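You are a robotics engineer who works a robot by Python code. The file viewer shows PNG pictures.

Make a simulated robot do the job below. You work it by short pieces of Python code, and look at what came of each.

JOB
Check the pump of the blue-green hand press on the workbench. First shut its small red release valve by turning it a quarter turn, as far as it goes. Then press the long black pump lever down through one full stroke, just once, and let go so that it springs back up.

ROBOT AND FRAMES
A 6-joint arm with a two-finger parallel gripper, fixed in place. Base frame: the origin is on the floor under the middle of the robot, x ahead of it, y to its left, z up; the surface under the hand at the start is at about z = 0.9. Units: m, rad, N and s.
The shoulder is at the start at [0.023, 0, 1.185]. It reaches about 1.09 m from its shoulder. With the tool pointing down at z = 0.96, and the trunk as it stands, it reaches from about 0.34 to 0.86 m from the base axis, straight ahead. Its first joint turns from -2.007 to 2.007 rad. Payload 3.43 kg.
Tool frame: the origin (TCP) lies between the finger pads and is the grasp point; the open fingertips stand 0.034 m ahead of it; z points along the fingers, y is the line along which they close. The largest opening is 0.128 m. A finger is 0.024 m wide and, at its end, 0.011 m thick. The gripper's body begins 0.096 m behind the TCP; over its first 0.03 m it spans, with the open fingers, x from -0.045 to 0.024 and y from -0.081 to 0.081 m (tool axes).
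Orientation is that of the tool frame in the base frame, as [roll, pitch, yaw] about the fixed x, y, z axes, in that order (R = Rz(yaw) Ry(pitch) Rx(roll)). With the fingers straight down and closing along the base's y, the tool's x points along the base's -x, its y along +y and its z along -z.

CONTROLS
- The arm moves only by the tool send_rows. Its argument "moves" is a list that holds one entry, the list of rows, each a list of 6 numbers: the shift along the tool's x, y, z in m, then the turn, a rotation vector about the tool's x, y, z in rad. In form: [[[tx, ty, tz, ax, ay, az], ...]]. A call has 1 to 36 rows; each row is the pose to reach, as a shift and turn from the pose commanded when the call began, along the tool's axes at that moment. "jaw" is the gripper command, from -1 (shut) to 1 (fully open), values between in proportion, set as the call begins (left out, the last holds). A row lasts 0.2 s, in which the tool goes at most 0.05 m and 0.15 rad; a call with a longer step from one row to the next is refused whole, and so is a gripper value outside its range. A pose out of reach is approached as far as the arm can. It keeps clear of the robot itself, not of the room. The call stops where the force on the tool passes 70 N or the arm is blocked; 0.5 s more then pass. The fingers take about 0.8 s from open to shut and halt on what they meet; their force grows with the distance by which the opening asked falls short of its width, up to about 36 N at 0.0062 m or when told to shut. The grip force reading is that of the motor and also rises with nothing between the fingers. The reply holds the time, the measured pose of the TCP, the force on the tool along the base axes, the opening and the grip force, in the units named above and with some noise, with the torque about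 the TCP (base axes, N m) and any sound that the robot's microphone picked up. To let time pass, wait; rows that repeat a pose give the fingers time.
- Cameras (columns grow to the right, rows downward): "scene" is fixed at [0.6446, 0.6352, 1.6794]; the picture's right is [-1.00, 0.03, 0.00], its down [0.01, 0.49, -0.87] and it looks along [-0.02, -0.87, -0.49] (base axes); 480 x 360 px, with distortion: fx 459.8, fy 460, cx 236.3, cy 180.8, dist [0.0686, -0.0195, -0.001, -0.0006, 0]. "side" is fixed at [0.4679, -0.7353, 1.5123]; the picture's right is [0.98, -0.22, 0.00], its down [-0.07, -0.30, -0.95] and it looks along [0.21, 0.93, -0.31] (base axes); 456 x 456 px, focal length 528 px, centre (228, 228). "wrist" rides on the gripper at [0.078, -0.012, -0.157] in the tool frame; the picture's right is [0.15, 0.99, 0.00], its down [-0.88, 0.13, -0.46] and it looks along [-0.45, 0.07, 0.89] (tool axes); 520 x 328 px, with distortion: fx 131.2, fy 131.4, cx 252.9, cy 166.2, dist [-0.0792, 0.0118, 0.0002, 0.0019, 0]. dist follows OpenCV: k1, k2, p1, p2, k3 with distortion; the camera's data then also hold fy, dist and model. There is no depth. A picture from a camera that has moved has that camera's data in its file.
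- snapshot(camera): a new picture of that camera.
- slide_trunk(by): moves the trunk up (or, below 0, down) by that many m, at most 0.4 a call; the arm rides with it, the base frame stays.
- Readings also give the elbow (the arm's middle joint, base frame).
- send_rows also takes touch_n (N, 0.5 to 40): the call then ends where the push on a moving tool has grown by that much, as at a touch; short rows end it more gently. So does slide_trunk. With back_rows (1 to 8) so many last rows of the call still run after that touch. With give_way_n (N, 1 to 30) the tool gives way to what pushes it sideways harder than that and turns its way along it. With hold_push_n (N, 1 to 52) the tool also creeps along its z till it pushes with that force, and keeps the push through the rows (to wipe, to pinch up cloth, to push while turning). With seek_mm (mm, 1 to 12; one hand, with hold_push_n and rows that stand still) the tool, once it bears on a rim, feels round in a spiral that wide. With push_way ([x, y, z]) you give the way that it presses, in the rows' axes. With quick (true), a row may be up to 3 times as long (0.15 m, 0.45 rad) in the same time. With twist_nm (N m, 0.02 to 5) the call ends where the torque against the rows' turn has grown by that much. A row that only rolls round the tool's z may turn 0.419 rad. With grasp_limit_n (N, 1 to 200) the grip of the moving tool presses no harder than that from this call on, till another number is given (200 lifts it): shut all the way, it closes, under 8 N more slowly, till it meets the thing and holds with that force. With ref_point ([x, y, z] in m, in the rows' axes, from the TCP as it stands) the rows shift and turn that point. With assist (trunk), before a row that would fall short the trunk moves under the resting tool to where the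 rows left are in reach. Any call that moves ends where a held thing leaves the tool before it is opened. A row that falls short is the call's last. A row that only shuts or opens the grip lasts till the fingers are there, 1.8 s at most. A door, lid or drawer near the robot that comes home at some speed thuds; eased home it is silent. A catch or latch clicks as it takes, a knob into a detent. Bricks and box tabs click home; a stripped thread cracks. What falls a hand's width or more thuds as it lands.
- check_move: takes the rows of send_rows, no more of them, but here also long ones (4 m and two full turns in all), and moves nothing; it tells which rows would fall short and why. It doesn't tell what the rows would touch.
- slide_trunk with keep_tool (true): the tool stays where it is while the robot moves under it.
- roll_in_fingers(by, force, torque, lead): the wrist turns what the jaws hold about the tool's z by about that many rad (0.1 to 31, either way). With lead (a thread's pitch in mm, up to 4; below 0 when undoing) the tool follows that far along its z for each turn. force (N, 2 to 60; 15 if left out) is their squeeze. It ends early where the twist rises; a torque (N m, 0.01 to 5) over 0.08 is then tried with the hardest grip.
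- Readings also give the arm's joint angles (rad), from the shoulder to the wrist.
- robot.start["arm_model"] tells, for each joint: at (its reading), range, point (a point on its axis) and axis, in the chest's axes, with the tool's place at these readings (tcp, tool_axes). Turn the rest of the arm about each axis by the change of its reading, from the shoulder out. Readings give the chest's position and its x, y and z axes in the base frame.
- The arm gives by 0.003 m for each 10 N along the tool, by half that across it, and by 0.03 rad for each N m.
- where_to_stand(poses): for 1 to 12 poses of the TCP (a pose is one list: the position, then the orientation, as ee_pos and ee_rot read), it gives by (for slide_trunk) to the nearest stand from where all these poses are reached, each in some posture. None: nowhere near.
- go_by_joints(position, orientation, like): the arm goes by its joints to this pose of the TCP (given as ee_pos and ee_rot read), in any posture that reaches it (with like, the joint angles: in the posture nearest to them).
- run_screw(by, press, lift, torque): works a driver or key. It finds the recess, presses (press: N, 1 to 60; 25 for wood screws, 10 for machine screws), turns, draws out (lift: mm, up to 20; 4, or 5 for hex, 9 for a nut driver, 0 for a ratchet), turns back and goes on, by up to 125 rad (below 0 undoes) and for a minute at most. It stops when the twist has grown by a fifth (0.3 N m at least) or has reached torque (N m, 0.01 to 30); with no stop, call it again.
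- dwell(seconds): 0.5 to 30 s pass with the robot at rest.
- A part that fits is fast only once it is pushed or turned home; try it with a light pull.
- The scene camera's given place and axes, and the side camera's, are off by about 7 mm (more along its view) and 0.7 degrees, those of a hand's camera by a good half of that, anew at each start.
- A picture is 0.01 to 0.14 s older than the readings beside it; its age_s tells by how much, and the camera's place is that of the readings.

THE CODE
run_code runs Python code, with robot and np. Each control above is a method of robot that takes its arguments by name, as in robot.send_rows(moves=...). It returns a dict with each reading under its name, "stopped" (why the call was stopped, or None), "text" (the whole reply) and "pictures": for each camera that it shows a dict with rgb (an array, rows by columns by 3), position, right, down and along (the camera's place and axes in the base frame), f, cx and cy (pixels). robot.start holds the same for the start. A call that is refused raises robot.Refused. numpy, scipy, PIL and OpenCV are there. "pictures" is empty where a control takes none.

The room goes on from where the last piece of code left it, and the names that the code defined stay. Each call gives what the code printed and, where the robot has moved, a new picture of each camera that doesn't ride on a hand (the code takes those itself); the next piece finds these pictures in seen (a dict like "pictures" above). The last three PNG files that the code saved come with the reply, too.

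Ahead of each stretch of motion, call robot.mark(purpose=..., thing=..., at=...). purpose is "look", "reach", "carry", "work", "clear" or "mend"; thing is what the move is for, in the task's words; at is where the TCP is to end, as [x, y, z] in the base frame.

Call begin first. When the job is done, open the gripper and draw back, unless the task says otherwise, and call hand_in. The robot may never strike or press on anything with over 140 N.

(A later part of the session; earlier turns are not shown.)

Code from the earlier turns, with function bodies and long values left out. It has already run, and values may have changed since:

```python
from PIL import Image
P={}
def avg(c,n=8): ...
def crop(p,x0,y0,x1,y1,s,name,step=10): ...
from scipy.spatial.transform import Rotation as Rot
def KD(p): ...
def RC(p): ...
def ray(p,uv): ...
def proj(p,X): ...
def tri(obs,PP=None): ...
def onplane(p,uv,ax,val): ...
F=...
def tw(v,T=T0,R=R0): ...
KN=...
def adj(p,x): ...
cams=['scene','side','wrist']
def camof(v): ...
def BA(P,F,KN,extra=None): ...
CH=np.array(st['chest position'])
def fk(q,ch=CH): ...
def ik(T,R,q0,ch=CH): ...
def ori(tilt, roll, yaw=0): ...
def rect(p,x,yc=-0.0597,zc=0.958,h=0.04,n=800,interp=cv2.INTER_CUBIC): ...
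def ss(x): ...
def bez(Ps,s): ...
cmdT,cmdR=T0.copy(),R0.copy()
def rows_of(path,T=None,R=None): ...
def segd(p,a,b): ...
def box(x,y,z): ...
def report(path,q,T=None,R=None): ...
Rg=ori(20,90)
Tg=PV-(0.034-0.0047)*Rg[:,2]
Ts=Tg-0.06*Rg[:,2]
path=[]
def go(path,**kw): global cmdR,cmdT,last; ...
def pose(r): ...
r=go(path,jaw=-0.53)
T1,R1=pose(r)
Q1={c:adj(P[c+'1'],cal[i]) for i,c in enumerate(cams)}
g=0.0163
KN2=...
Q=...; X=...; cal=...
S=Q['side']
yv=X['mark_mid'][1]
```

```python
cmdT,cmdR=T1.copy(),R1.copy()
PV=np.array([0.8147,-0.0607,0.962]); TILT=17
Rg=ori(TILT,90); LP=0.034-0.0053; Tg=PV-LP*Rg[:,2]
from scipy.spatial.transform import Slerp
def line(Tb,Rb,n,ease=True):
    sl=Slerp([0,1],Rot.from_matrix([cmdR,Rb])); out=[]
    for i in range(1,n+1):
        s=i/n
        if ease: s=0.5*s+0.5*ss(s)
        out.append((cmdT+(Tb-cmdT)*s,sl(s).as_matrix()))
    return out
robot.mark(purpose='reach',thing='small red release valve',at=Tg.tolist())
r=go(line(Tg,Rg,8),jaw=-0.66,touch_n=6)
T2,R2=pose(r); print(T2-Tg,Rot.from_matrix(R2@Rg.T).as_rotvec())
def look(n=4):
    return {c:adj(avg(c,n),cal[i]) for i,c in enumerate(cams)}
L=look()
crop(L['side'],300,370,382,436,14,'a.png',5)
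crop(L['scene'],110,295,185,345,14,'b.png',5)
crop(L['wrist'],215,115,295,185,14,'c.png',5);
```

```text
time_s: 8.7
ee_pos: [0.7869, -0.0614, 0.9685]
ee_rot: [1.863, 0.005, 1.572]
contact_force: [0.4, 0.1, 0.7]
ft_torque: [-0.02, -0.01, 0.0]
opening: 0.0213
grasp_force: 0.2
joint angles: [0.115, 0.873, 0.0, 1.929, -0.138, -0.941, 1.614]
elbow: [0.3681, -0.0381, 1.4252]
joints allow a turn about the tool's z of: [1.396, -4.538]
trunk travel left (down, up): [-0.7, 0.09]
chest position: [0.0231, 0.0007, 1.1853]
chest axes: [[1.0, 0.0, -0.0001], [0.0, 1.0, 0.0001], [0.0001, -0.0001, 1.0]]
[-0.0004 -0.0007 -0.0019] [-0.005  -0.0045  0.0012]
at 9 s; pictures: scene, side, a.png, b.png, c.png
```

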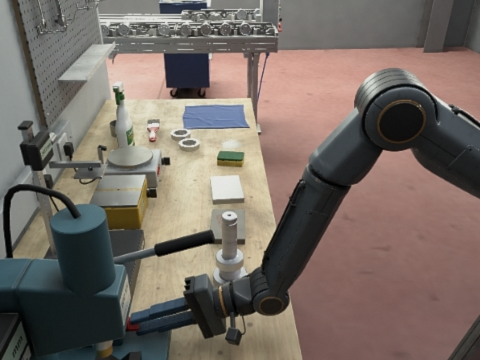

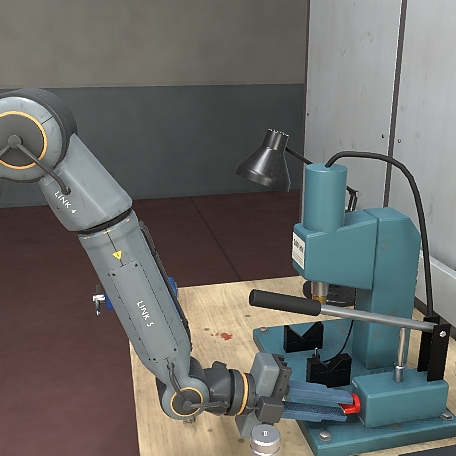

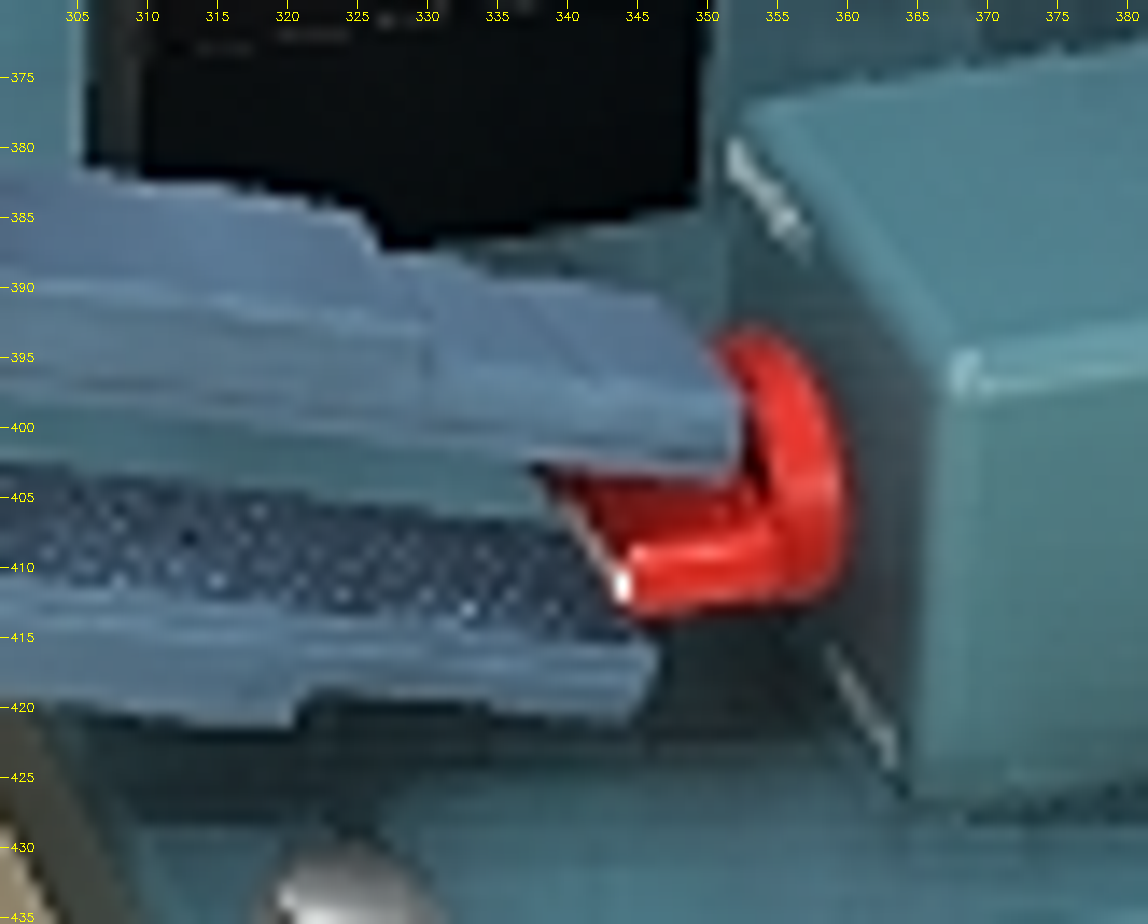

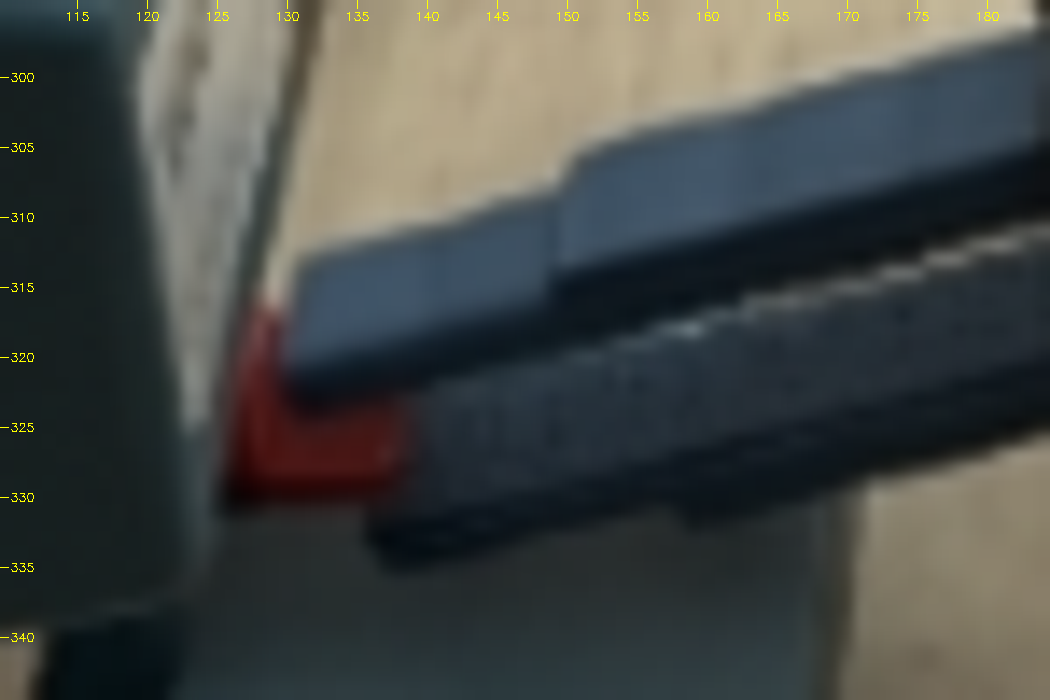

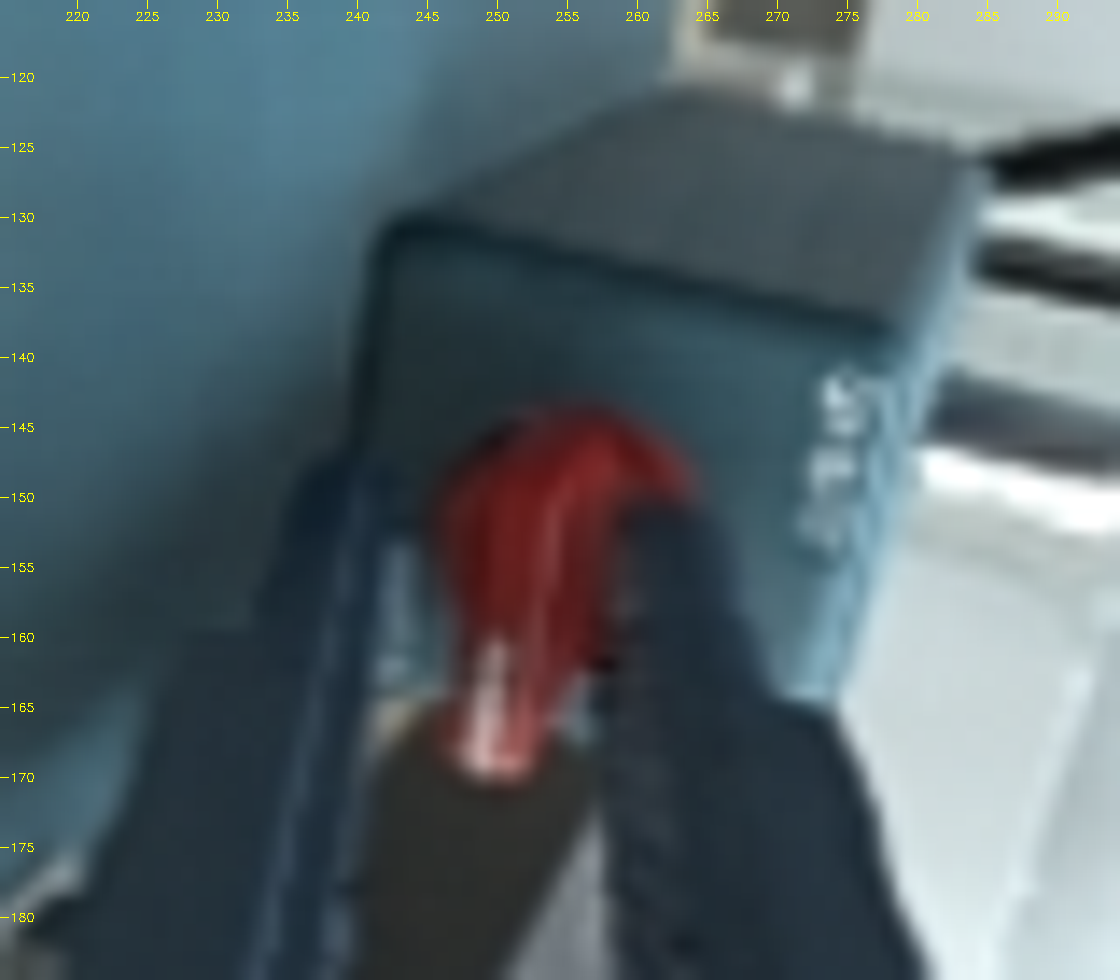

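```python
cmdT,cmdR=T2+np.array([0,0.0005,0]),R2.copy()
PV=np.array([0.8152,-0.0607,0.962]); Tg=PV-LP*Rg[:,2]
r=go([(Tg,Rg)]*5,jaw=-1,grasp_limit_n=20)
T3,R3=pose(r); print(T3-Tg,Rot.from_matrix(R3@Rg.T).as_rotvec())
L=look()
crop(L['side'],300,370,382,436,10,'a.png',5)
crop(L['wrist'],215,115,295,185,10,'c.png',5);
```

```text
time_s: 9.8
ee_pos: [0.7883, -0.061, 0.9702]
ee_rot: [1.863, 0.001, 1.573]
contact_force: [0.3, 0.0, -0.6]
mean force: [-0.52, 0.43, -0.11]
ft_torque: [-0.01, -0.14, -0.01]
opening: 0.0135
grasp_force: 21.5
joint angles: [0.115, 0.869, 0.0, 1.929, -0.14, -0.939, 1.621]
elbow: [0.369, -0.0392, 1.4246]
joints allow a turn about the tool's z of: [1.396, -4.538]
trunk travel left (down, up): [-0.7, 0.09]
chest position: [0.0231, 0.0008, 1.1853]
chest axes: [[1.0, 0.0, -0.0001], [0.0, 1.0, 0.0], [0.0001, 0.0, 1.0]]
[ 0.0005 -0.0003 -0.0002] [-0.001  -0.0045  0.0022]
at 10 s; pictures: scene, side, a.png, c.png
```

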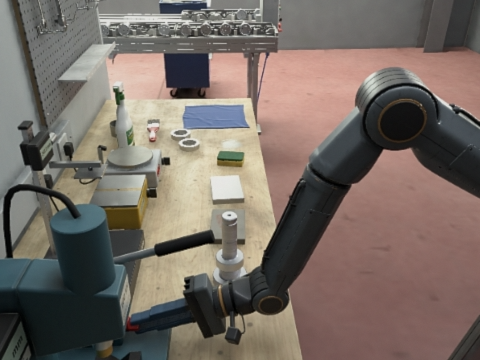

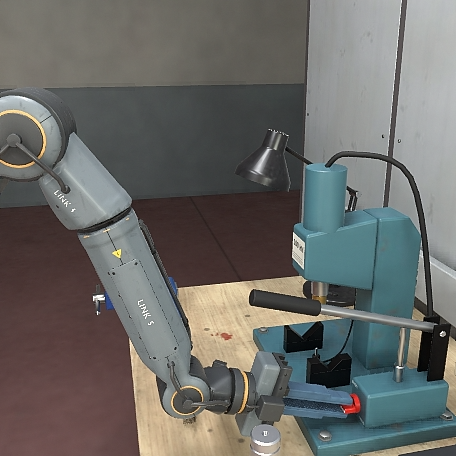

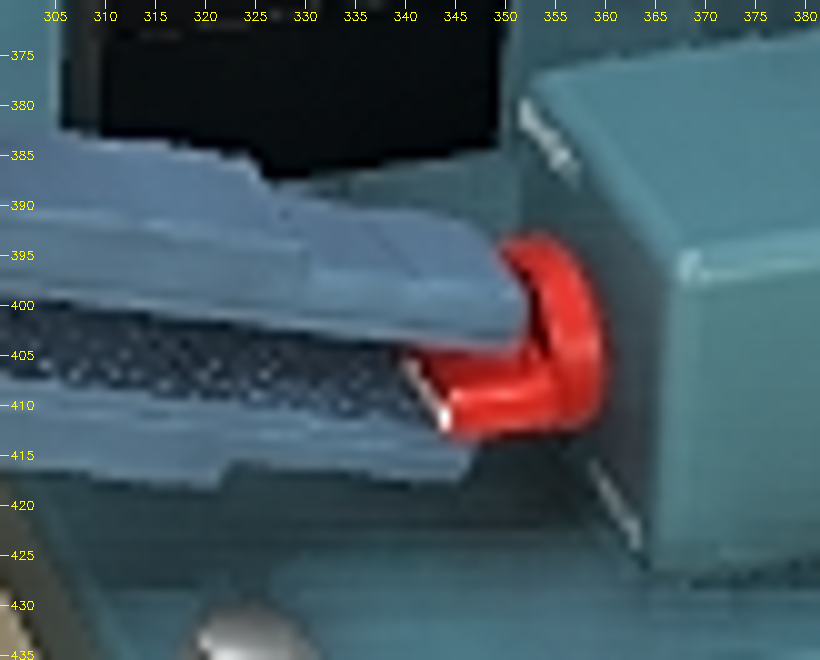

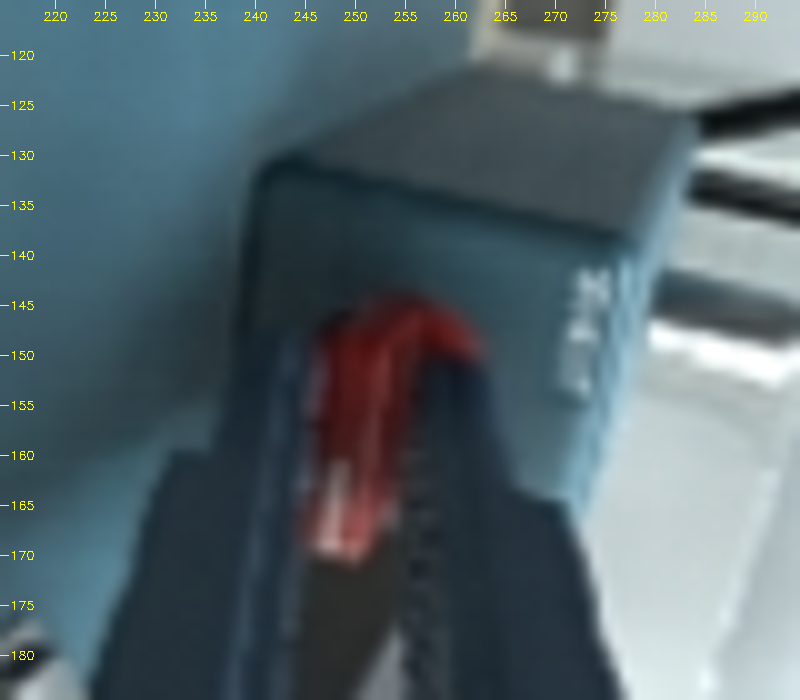

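```python
robot.mark(purpose='work',thing='small red release valve',at=Tg.tolist())
angs=[2,5,9,14,20,27,34,41,48,55,62,68,74,79,83,86,88.5,90.5,92.5,94,95]
r=go([(Tg,ori(TILT,90-a)) for a in angs],twist_nm=0.35)
T4,R4=pose(r); print(T4-Tg,np.degrees(Rot.from_matrix(Rg.T@R4).as_rotvec()), R4.T@np.array(r['ft_torque']))
L=look()
crop(L['side'],300,370,382,436,10,'a.png',5)
crop(L['scene'],110,295,185,345,10,'b.png',5)
crop(L['wrist'],215,115,295,185,10,'c.png',5);
```

```text
time_s: 15.0
ee_pos: [0.7867, -0.059, 0.9713]
ee_rot: [-3.139, 1.269, -3.141]
contact_force: [-0.3, 1.5, 1.1]
ft_torque: [0.19, 0.11, 0.0]
opening: 0.0098
grasp_force: 17.6
joint angles: [0.113, 0.862, 0.0, 1.936, -0.134, -0.929, 0.047]
elbow: [0.3666, -0.0384, 1.4251]
joints allow a turn about the tool's z of: [2.967, -2.967]
trunk travel left (down, up): [-0.7, 0.09]
chest position: [0.0231, 0.0008, 1.1853]
chest axes: [[1.0, 0.0, 0.0], [0.0, 1.0, 0.0], [0.0, 0.0, 1.0]]
heard: click
stopped in row 20: the torque grew by the amount asked; the commanded pose is now the measured one
[-0.0011  0.0017  0.0009] [  0.3202   0.1379 -90.0101] [-0.0565  0.1104  0.1812]
at 15 s; pictures: scene, side, a.png, b.png, c.png
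```

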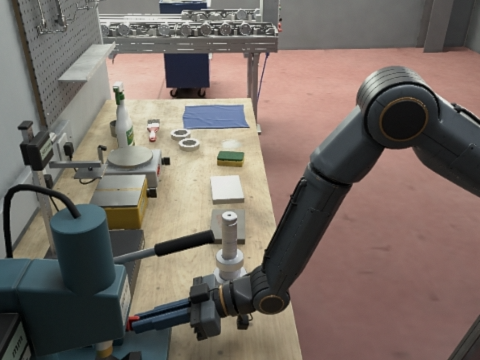

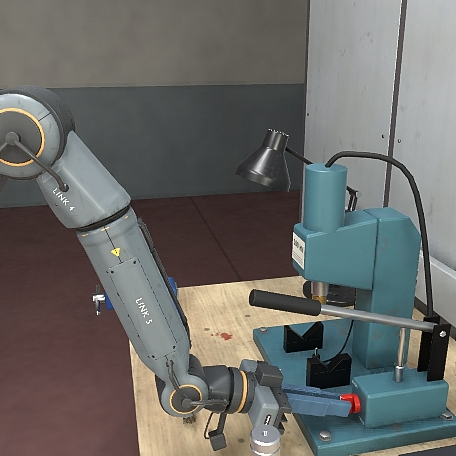

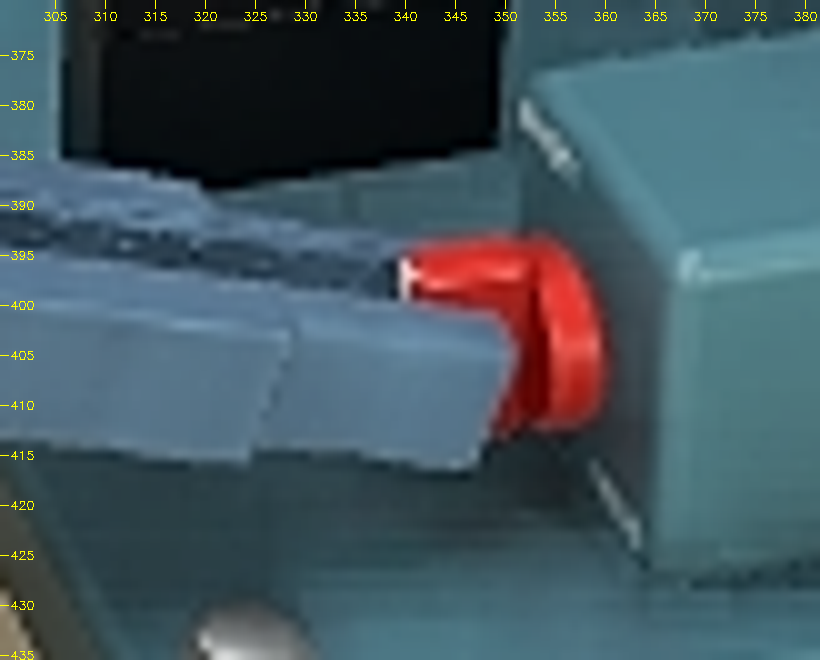

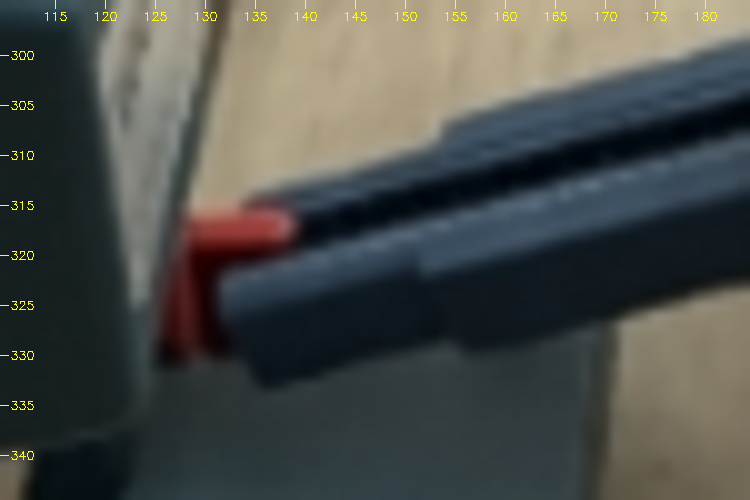

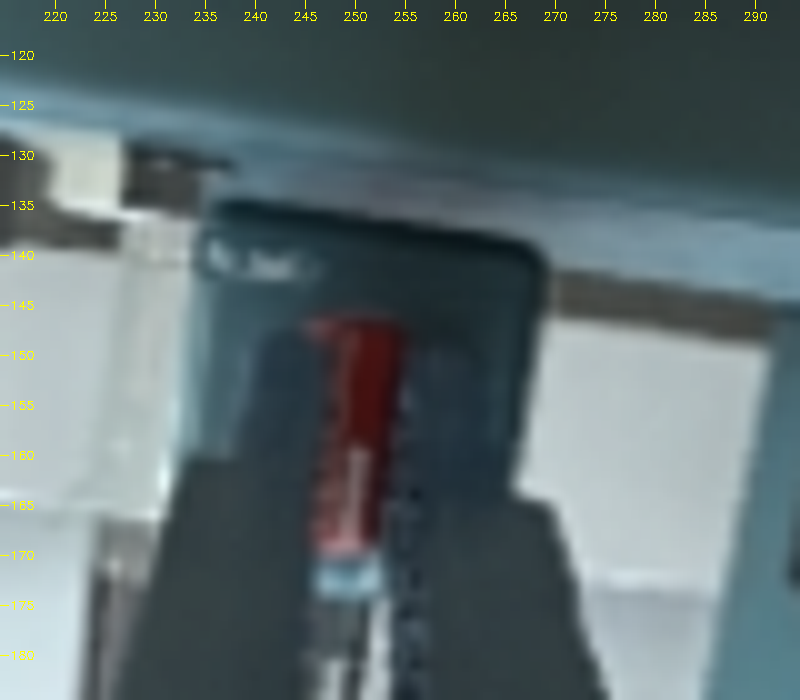

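```python
Rc=ori(TILT,0); Tc=T4-0.06*Rc[:,2]; Tc[1]=-0.06
robot.mark(purpose='clear',thing='small red release valve',at=Tc.tolist())
r=go([(cmdT,cmdR)]*3+line(Tc,Rc,4),jaw=-0.62)
T5,R5=pose(r); print(T5-Tc)
L=look()
crop(L['side'],300,370,382,436,10,'a.png',5)
Image.fromarray(rect(L['wrist'],0.808,yc=-.0607,zc=.962,h=.05)).save('c.png')
# lever geometry
PIV=np.array([0.968,-0.0607,1.0875])
d=X['levtip']-PIV; a0=np.arctan2(d[2],-d[0]); print(np.degrees(a0),np.linalg.norm(d), np.degrees(np.arctan2(*( (X['levtip']-X['gripend'])[[2,0]]*[1,-1]))))
RL=0.29; HR=0.012
Rp=ori(90,0)
def press_T(a,gap=0):
    u=np.array([-np.cos(a),0,np.sin(a)]); n=np.array([np.sin(a),0,np.cos(a)])
    return PIV+RL*u+n*(HR+0.010*abs(np.sin(a))+gap)+np.array([0,0,0.034])
Ta=press_T(a0+0.075); print(Ta)
N=28; path=[]
ctrl=[Tc,Tc-0.27*Rc[:,2],[0.47,-.0607,1.25],[0.64,-.0607,1.32],Ta]
us=np.linspace(0,1,400); pts=np.array([bez(ctrl,s) for s in us]); al=np.r_[0,np.cumsum(np.linalg.norm(np.diff(pts,axis=0),axis=1))]
N=22
for i in range(1,N+1):
    u=i/N; s=np.interp((0.45*u+0.55*ss(u))*al[-1],al,us); t=bez(ctrl,s)
    w=np.clip((u-0.12)/0.85,0,1); w=0.4*w+0.6*ss(w)
    az=np.degrees(np.arctan2(t[1]-CH[1],t[0]-CH[0]))
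    path.append((t,ori(TILT+(90-TILT)*w,0,az*ss(u/0.35)*(1-ss((u-0.7)/0.3)))))
report(path,r['joint angles'])
print(robot.check_move(moves=[rows_of(path)])['text'])
```

```text
time_s: 17.3
ee_pos: [0.7285, -0.0608, 0.9888]
ee_rot: [-3.139, 1.271, -3.141]
contact_force: [0.5, -0.7, 0.1]
ft_torque: [-0.02, 0.01, 0.01]
opening: 0.0237
grasp_force: 0.0
joint angles: [0.131, 0.771, 0.0, 2.112, -0.145, -1.014, 0.038]
elbow: [0.3424, -0.0407, 1.4573]
joints allow a turn about the tool's z of: [2.967, -2.967]
trunk travel left (down, up): [-0.7, 0.09]
chest position: [0.0231, 0.0008, 1.1853]
chest axes: [[1.0, 0.0, 0.0], [0.0, 1.0, 0.0], [0.0, 0.0, 1.0]]
[-0.0008 -0.0008 -0.    ]
15.732702553906172 0.3255601130092323 15.140976685216115
[ 0.7008 -0.0607  1.2353]
[ 0.718 -0.06   0.993] d0.012 a0.004 [ 0.13  0.75  2.14 -0.14 -1.03  0.04] lev 0.095 shaft 0.066 zmin 0.928
[ 0.703 -0.06   0.998] d0.015 a0.011 [ 0.13  0.73  2.19 -0.13 -1.05  0.03] lev 0.094 shaft 0.067 zmin 0.933
[ 0.686 -0.06   1.004] d0.018 a0.019 [ 0.13  0.69  2.24 -0.1  -1.05  0.02] lev 0.093 shaft 0.069 zmin 0.942
[ 0.667 -0.06   1.012] d0.021 a0.042 [ 0.12  0.63  2.29 -0.08 -1.01  0.02] lev 0.092 shaft 0.074 zmin 0.956
[ 0.647 -0.06   1.023] d0.023 a0.053 [ 0.11  0.56  2.35 -0.05 -0.95  0.01] lev 0.092 shaft 0.082 zmin 0.975
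[ 0.625 -0.06   1.035] d0.025 a0.062 [ 0.11  0.48  2.4  -0.02 -0.85  0.01] lev 0.096 shaft 0.093 zmin 0.998
[ 0.604 -0.06   1.051] d0.026 a0.069 [ 0.11  0.38  2.44 -0.   -0.73  0.  ] lev 0.102 shaft 0.107 zmin 1.023
[ 0.583 -0.06   1.069] d0.028 a0.075 [ 0.11  0.27  2.47  0.   -0.57 -0.  ] lev 0.105 shaft 0.112 zmin 1.040
[ 0.564 -0.06   1.09 ] d0.029 a0.080 [ 0.11  0.16  2.47  0.   -0.38 -0.  ] lev 0.099 shaft 0.114 zmin 1.060
[ 0.548 -0.06   1.115] d0.029 a0.084 [ 0.12  0.06  2.45  0.   -0.18 -0.  ] lev 0.092 shaft 0.118 zmin 1.083
[ 0.539 -0.06   1.143] d0.030 a0.087 [ 0.12 -0.02  2.4  -0.    0.04  0.  ] lev 0.086 shaft 0.124 zmin 1.110
[ 0.536 -0.06   1.173] d0.030 a0.088 [ 0.12 -0.06  2.31 -0.    0.25  0.  ] lev 0.079 shaft 0.133 zmin 1.138
[ 0.542 -0.06   1.201] d0.029 a0.088 [ 0.12 -0.06  2.2  -0.    0.45  0.  ] lev 0.072 shaft 0.142 zmin 1.166
[ 0.556 -0.061  1.226] d0.029 a0.087 [ 0.11 -0.02  2.07 -0.    0.64  0.  ] lev 0.065 shaft 0.151 zmin 1.191
[ 0.575 -0.061  1.246] d0.028 a0.084 [ 0.11  0.04  1.92 -0.    0.8   0.  ] lev 0.058 shaft 0.158 zmin 1.210
[ 0.598 -0.061  1.26 ] d0.026 a0.080 [ 0.11  0.13  1.77  0.    0.94 -0.  ] lev 0.053 shaft 0.164 zmin 1.224
[ 0.622 -0.061  1.266] d0.025 a0.076 [ 0.1   0.22  1.63  0.    1.07 -0.02] lev 0.050 shaft 0.167 zmin 1.231
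[ 0.645 -0.061  1.267] d0.023 a0.071 [ 0.1   0.31  1.49  0.01  1.18 -0.04] lev 0.046 shaft 0.168 zmin 1.232
[ 0.665 -0.061  1.263] d0.021 a0.063 [ 0.1   0.4   1.37  0.01  1.27 -0.06] lev 0.040 shaft 0.167 zmin 1.228
[ 0.681 -0.061  1.254] d0.018 a0.053 [ 0.09  0.47  1.28  0.    1.34 -0.07] lev 0.035 shaft 0.166 zmin 1.220
[ 0.693 -0.061  1.245] d0.015 a0.041 [ 0.09  0.53  1.21  0.    1.39 -0.09] lev 0.029 shaft 0.163 zmin 1.211
[ 0.701 -0.061  1.235] d0.012 a0.012 [ 0.09  0.57  1.18 -0.    1.4  -0.09] lev 0.022 shaft 0.160 zmin 1.201
every row is in reach
at 17 s; pictures: scene, side, a.png, c.png
```

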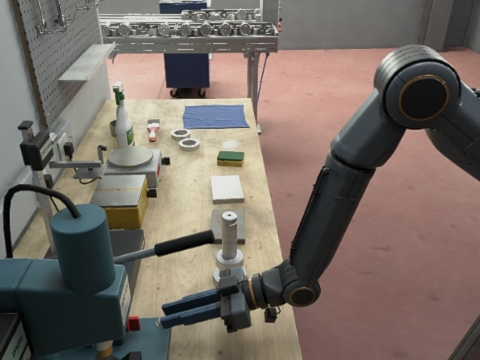

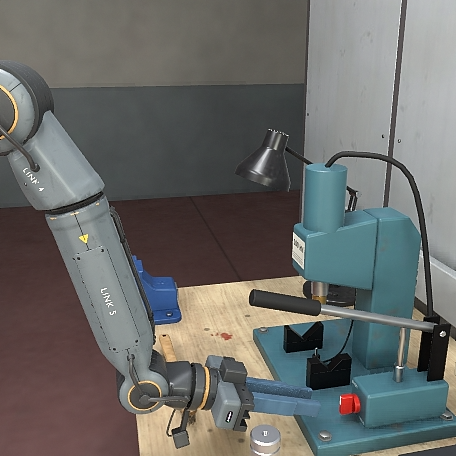

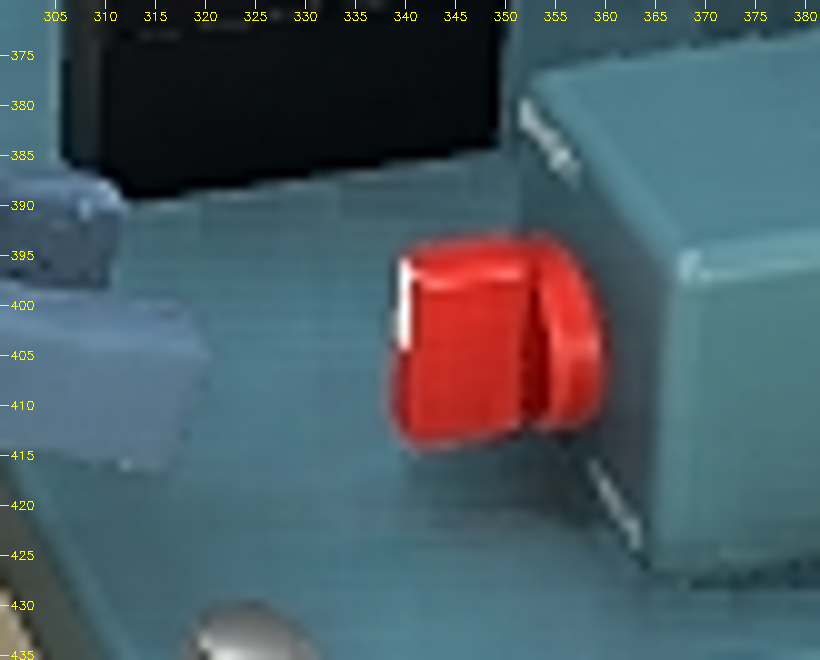

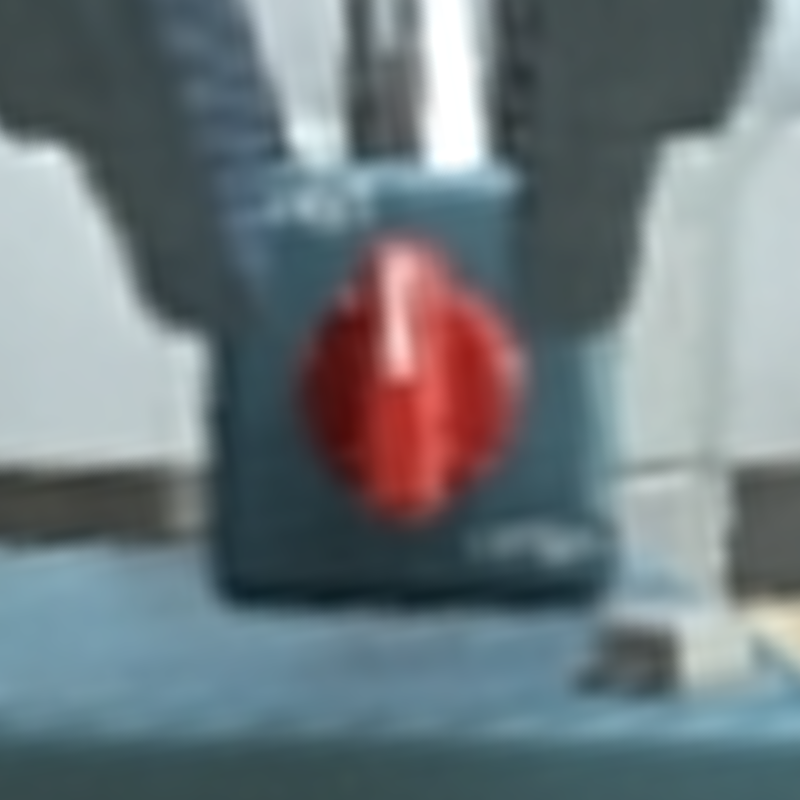

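```python
robot.mark(purpose='reach',thing='long black pump lever',at=Ta.tolist())
r=go(path,jaw=-1)
T6,R6=pose(r); print(T6-Ta)
L6=look()
crop(L6['side'],220,220,456,400,5,'a.png')
crop(L6['scene'],110,170,260,280,8,'b.png')
crop(L6['wrist'],200,110,300,230,9,'c.png',5);
print(proj(L6['wrist'],[X['levtip'],X['gripend'],tw([0,0,.034],T6,R6),tw([0,0,.07],T6,R6)]))
```

```text
time_s: 22.2
ee_pos: [0.7004, -0.0617, 1.2348]
ee_rot: [-3.137, -0.001, -3.139]
contact_force: [-1.0, 0.4, -0.1]
ft_torque: [0.04, -0.03, -0.01]
opening: 0.0
grasp_force: 23.0
joint angles: [0.087, 0.565, 0.0, 1.176, -0.005, 1.401, -0.091]
elbow: [0.2816, -0.0234, 1.5178]
joints allow a turn about the tool's z of: [2.967, -2.793]
trunk travel left (down, up): [-0.7, 0.09]
chest position: [0.0228, 0.0008, 1.1854]
chest axes: [[1.0, 0.0, 0.0002], [0.0, 1.0, 0.0], [-0.0002, 0.0, 1.0]]
[-0.0004 -0.001  -0.0005]
[[255.1806 122.7254]
 [246.0652 172.8388]
 [249.05   156.8181]
 [249.5622 148.4298]]
at 22 s; pictures: scene, side, a.png, b.png, c.png
```

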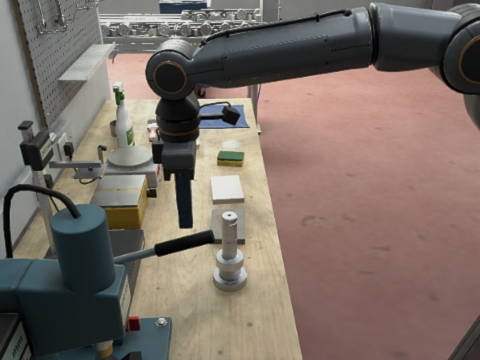

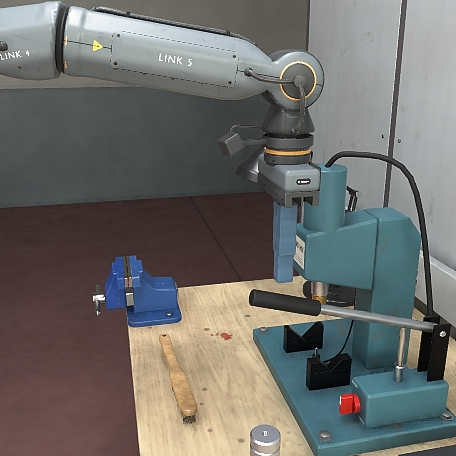

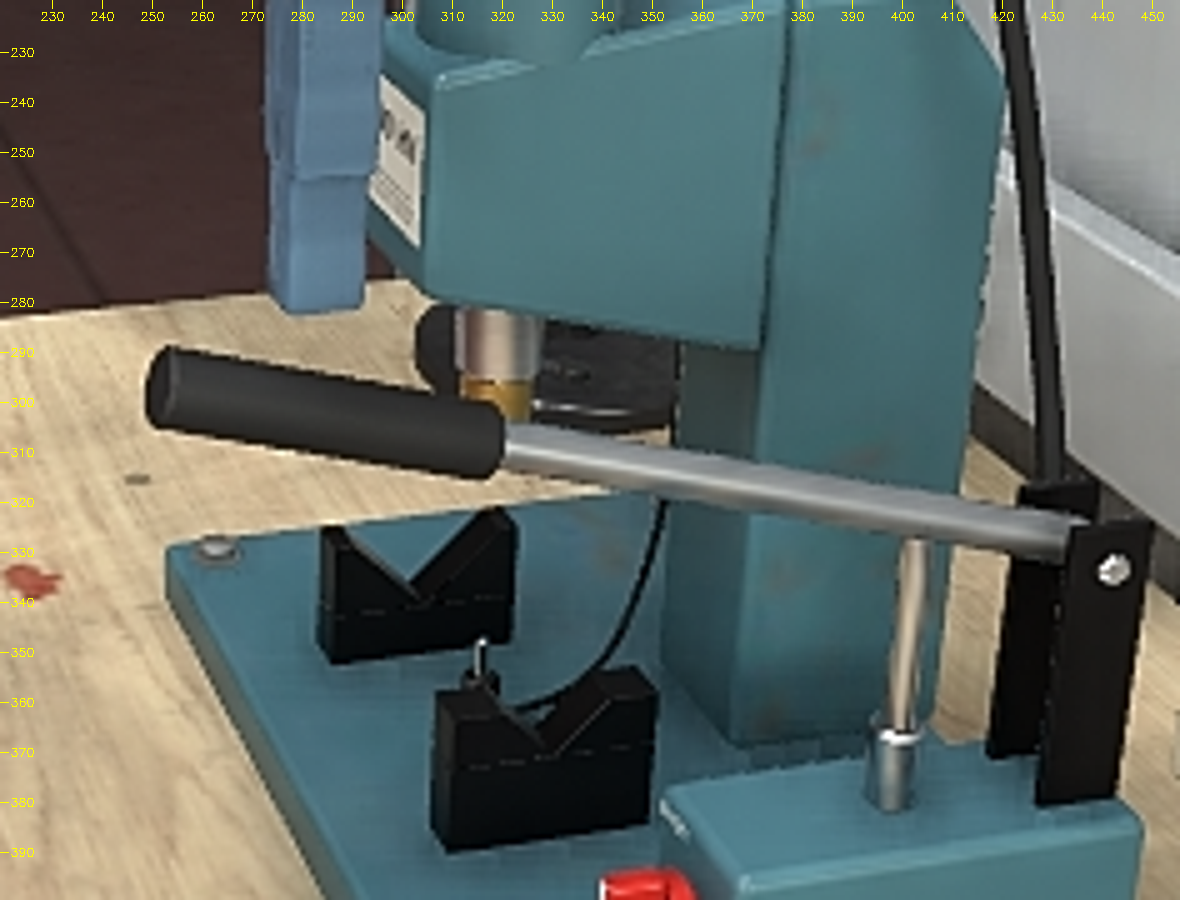

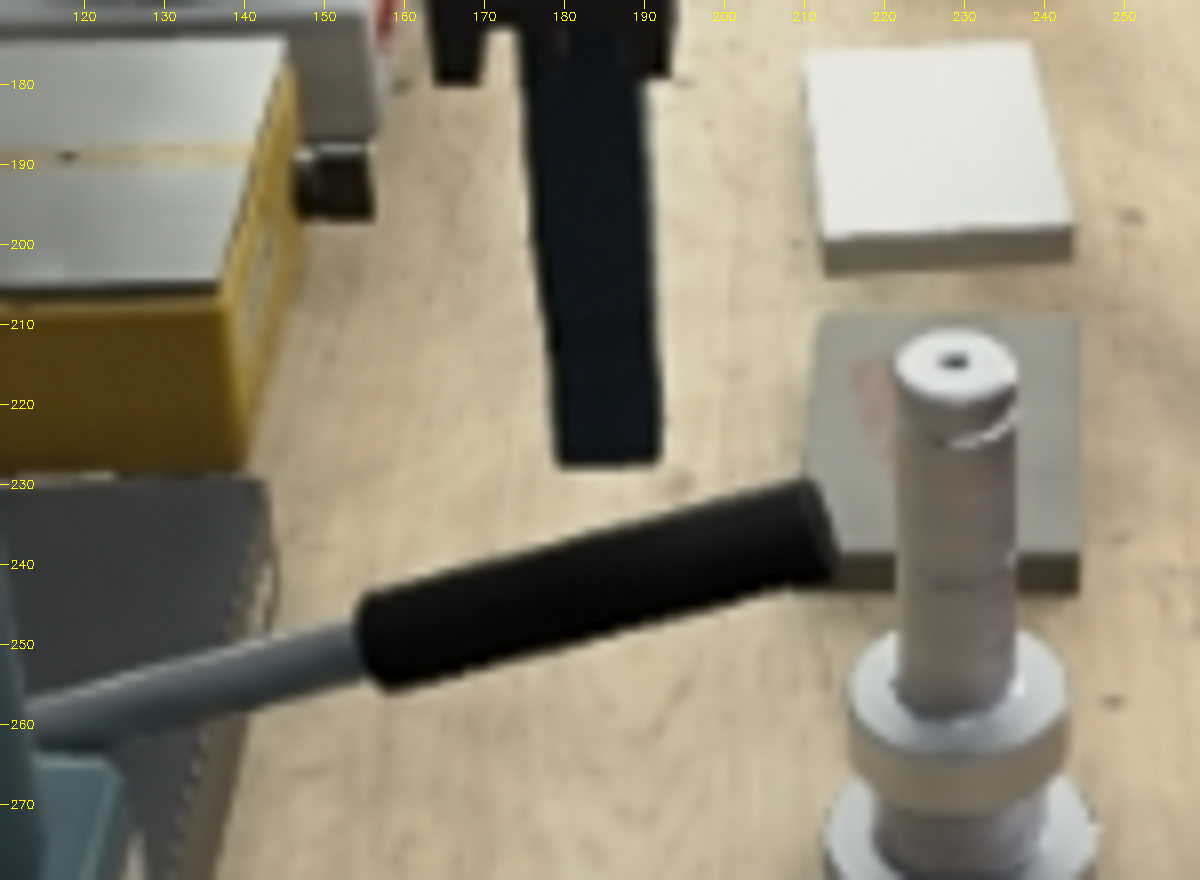

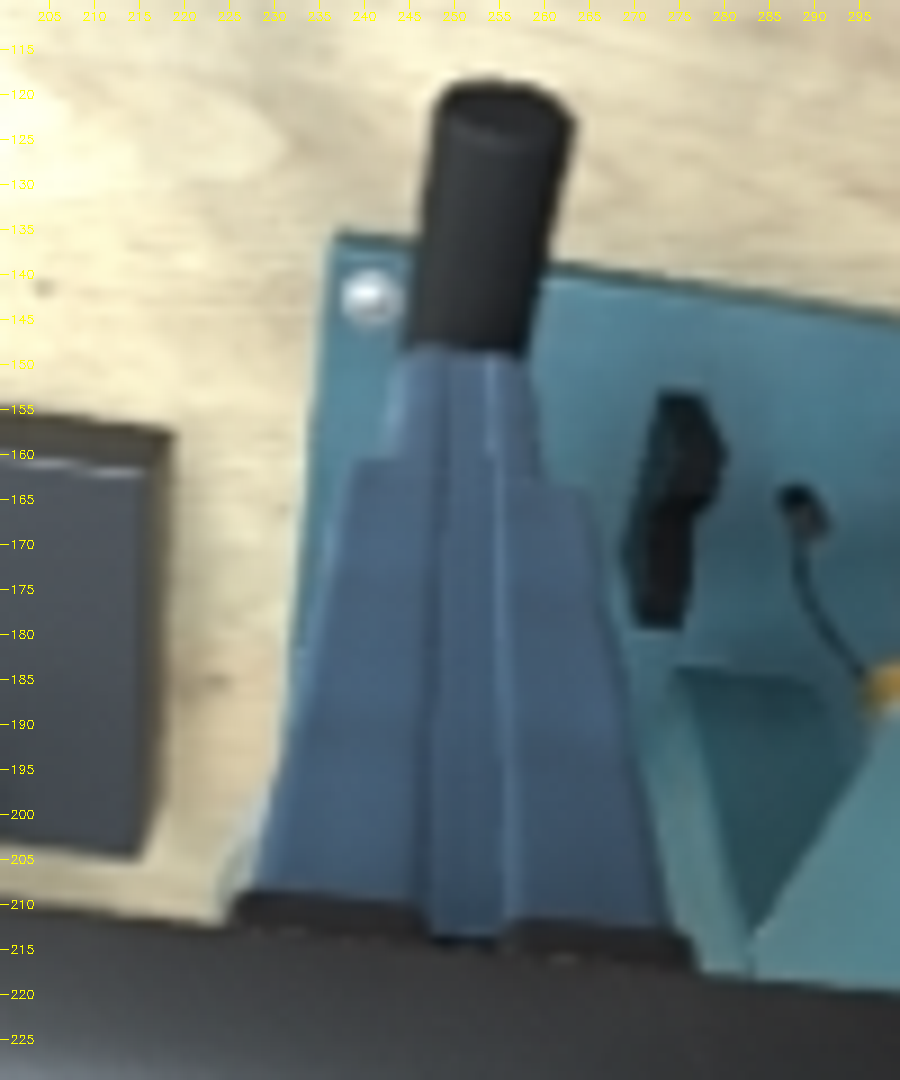

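```python
angs=np.linspace(a0+0.075,np.radians(-24),31)[1:]
path=[(press_T(a),Rp) for a in angs]
print(robot.check_move(moves=[rows_of(path)])['text'])
robot.mark(purpose='work',thing='long black pump lever',at=press_T(np.radians(-15)).tolist())
r=go(path,touch_n=40)
T7,R7=pose(r)
def lever_angle(T):
    aa=np.radians(np.linspace(25,-35,601)); return np.degrees(aa[np.argmin([abs(press_T(a)[2]-T[2]) for a in aa])])
print('lever angle',lever_angle(T7))
L7=look(2)
crop(L7['side'],220,250,456,456,5,'a.png')
crop(L7['scene'],80,220,260,360,6,'b.png')
crop(L7['wrist'],200,110,300,230,7,'c.png',5);
```

```text
every row is in reach
time_s: 30.3
ee_pos: [0.681, -0.0617, 1.0769]
ee_rot: [-3.138, 0.003, -3.138]
contact_force: [0.1, 0.3, 8.9]
ft_torque: [0.04, -0.09, 0.04]
opening: 0.0
grasp_force: 22.0
joint angles: [0.093, 0.618, 0.0, 1.482, -0.003, 1.04, -0.093]
elbow: [0.2959, -0.0272, 1.5042]
joints allow a turn about the tool's z of: [2.967, -2.793]
trunk travel left (down, up): [-0.7, 0.09]
chest position: [0.023, 0.0008, 1.1852]
chest axes: [[1.0, 0.0001, 0.0003], [-0.0001, 1.0, 0.0], [-0.0003, 0.0, 1.0]]
heard: thud
stopped in row 26: the force on the tool changed by as much as was asked; the commanded pose now lies on the row's line, as far along as the tool got
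lever angle -11.600000000000001
at 30 s; pictures: scene, side, a.png, b.png, c.png
```

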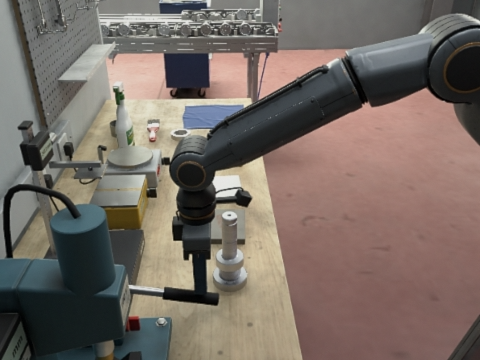

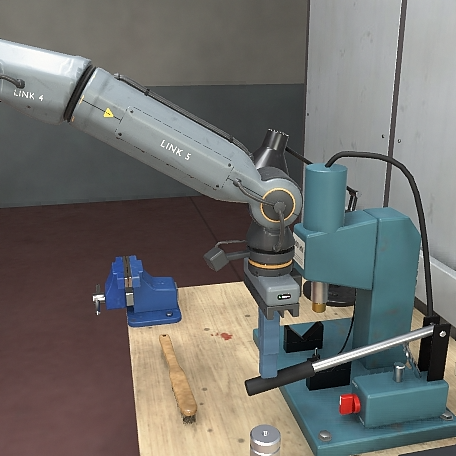

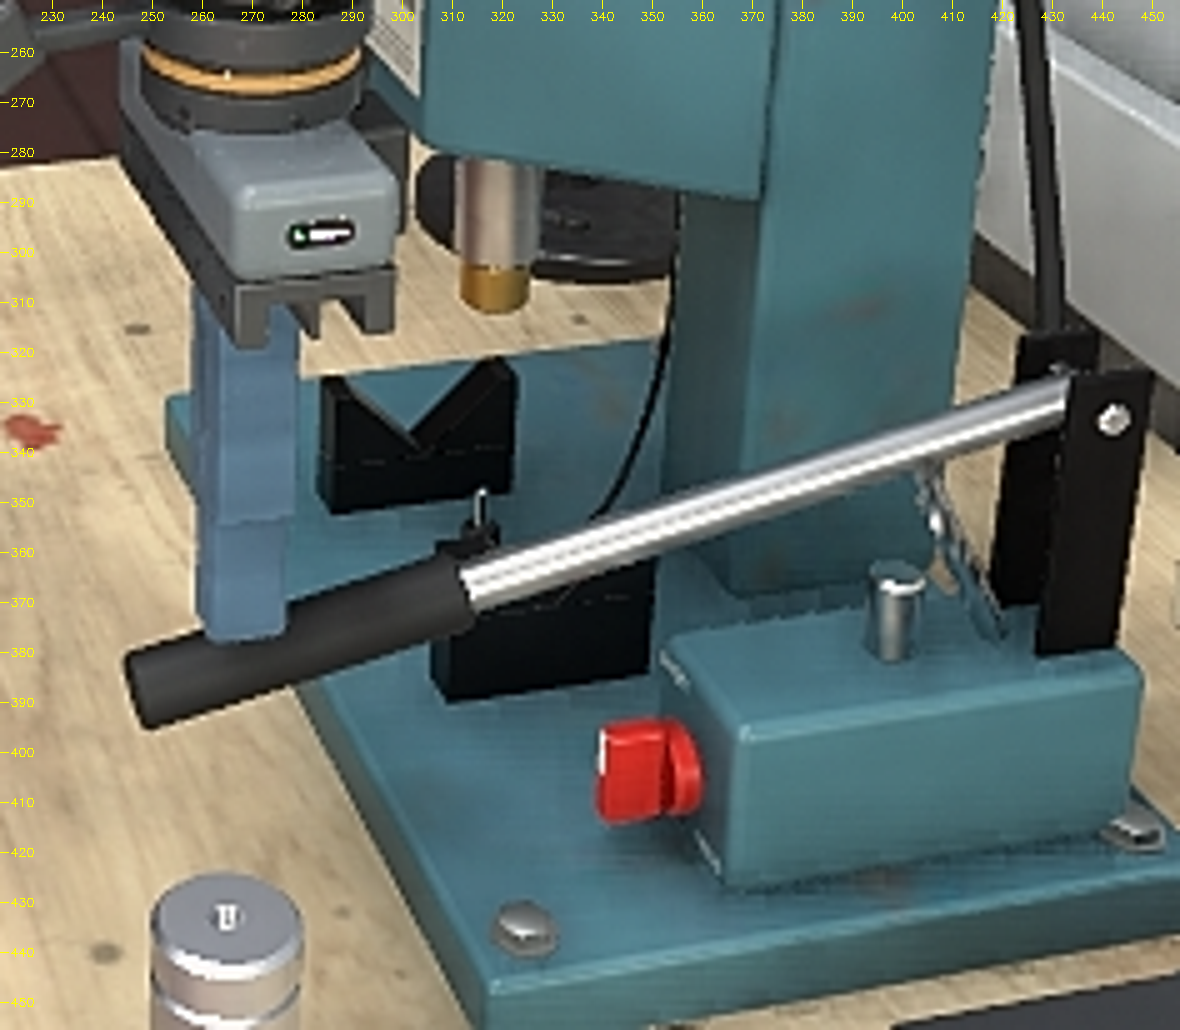

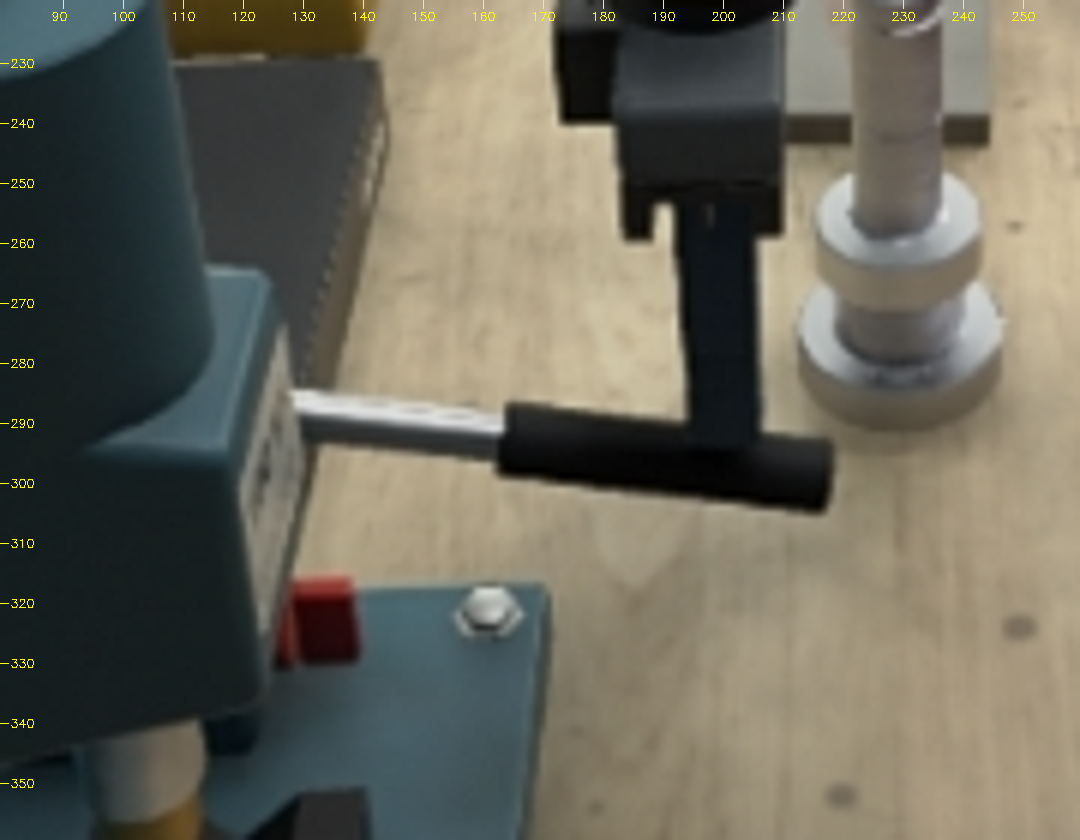

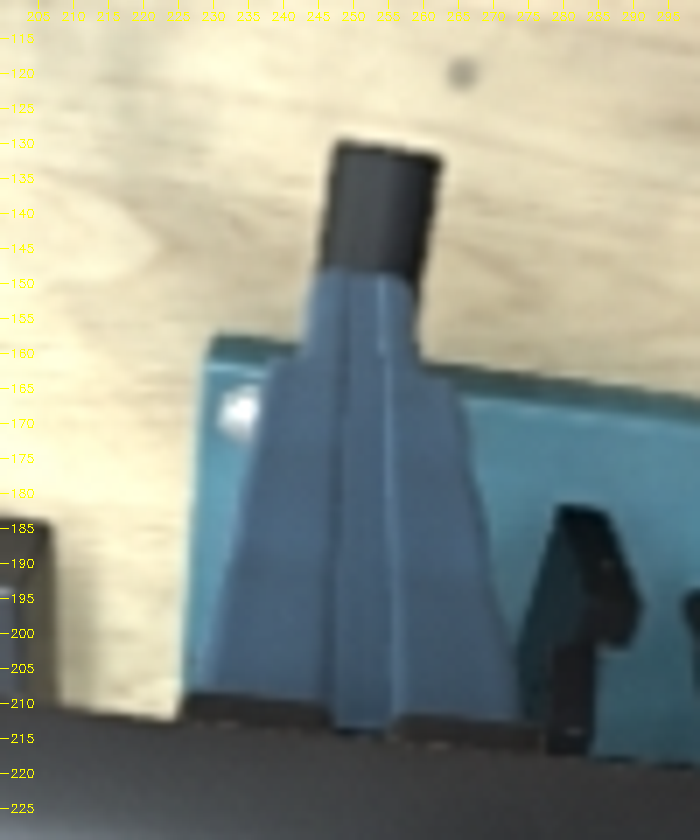

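```python
t1,e1=tri(dict(side=(246.8,387.8),scene=(218,299)),L7); g1,e2=tri(dict(side=(311.8,367.5),scene=(163.3,292.8)),L7)
print(t1,e1,g1,e2)
for a,b in((X['levtip'],X['gripend']),(t1,g1)):
    print(np.degrees(np.arctan2(a[2]-b[2],b[0]-a[0])),np.degrees(np.arctan2(a[2]-PIV[2],PIV[0]-a[0])),np.linalg.norm(a-PIV))
print([press_T(angs[i]) for i in(23,24,25)])
print(onplane(L7['side'],(319,295.5),1,0.067),onplane(L7['side'],(319,302.7),1,0.067))
Image.fromarray(np.hstack([crop(L6['side'],295,270,345,325,10,'a.png',5),crop(L7['side'],295,270,345,325,10,'a.png',5)])).save('a.png')
Image.fromarray(L7['wrist']['rgb']).resize((1560,984),Image.LANCZOS).save('c.png')
```

```text
[ 0.6479 -0.0605  1.0207] {'side': array([-0.5,  0.1]), 'scene': array([-0.4, -0.1])} [ 0.7544 -0.0603  1.0416] {'side': array([-0.3,  0.1]), 'scene': array([-0.3, -0.1])}
15.140976685216115 15.732702553906172 0.3255601130092323
-11.14558440381864 -11.794500985948725 0.32702284396064746
[array([ 0.6843, -0.0607,  1.0596]), array([ 0.6859, -0.0607,  1.0526]), array([ 0.6877, -0.0607,  1.0456])]
[0.8149 0.067  1.1014] [0.8157 0.067  1.087 ]
at 30 s; pictures: a.png, c.png
```

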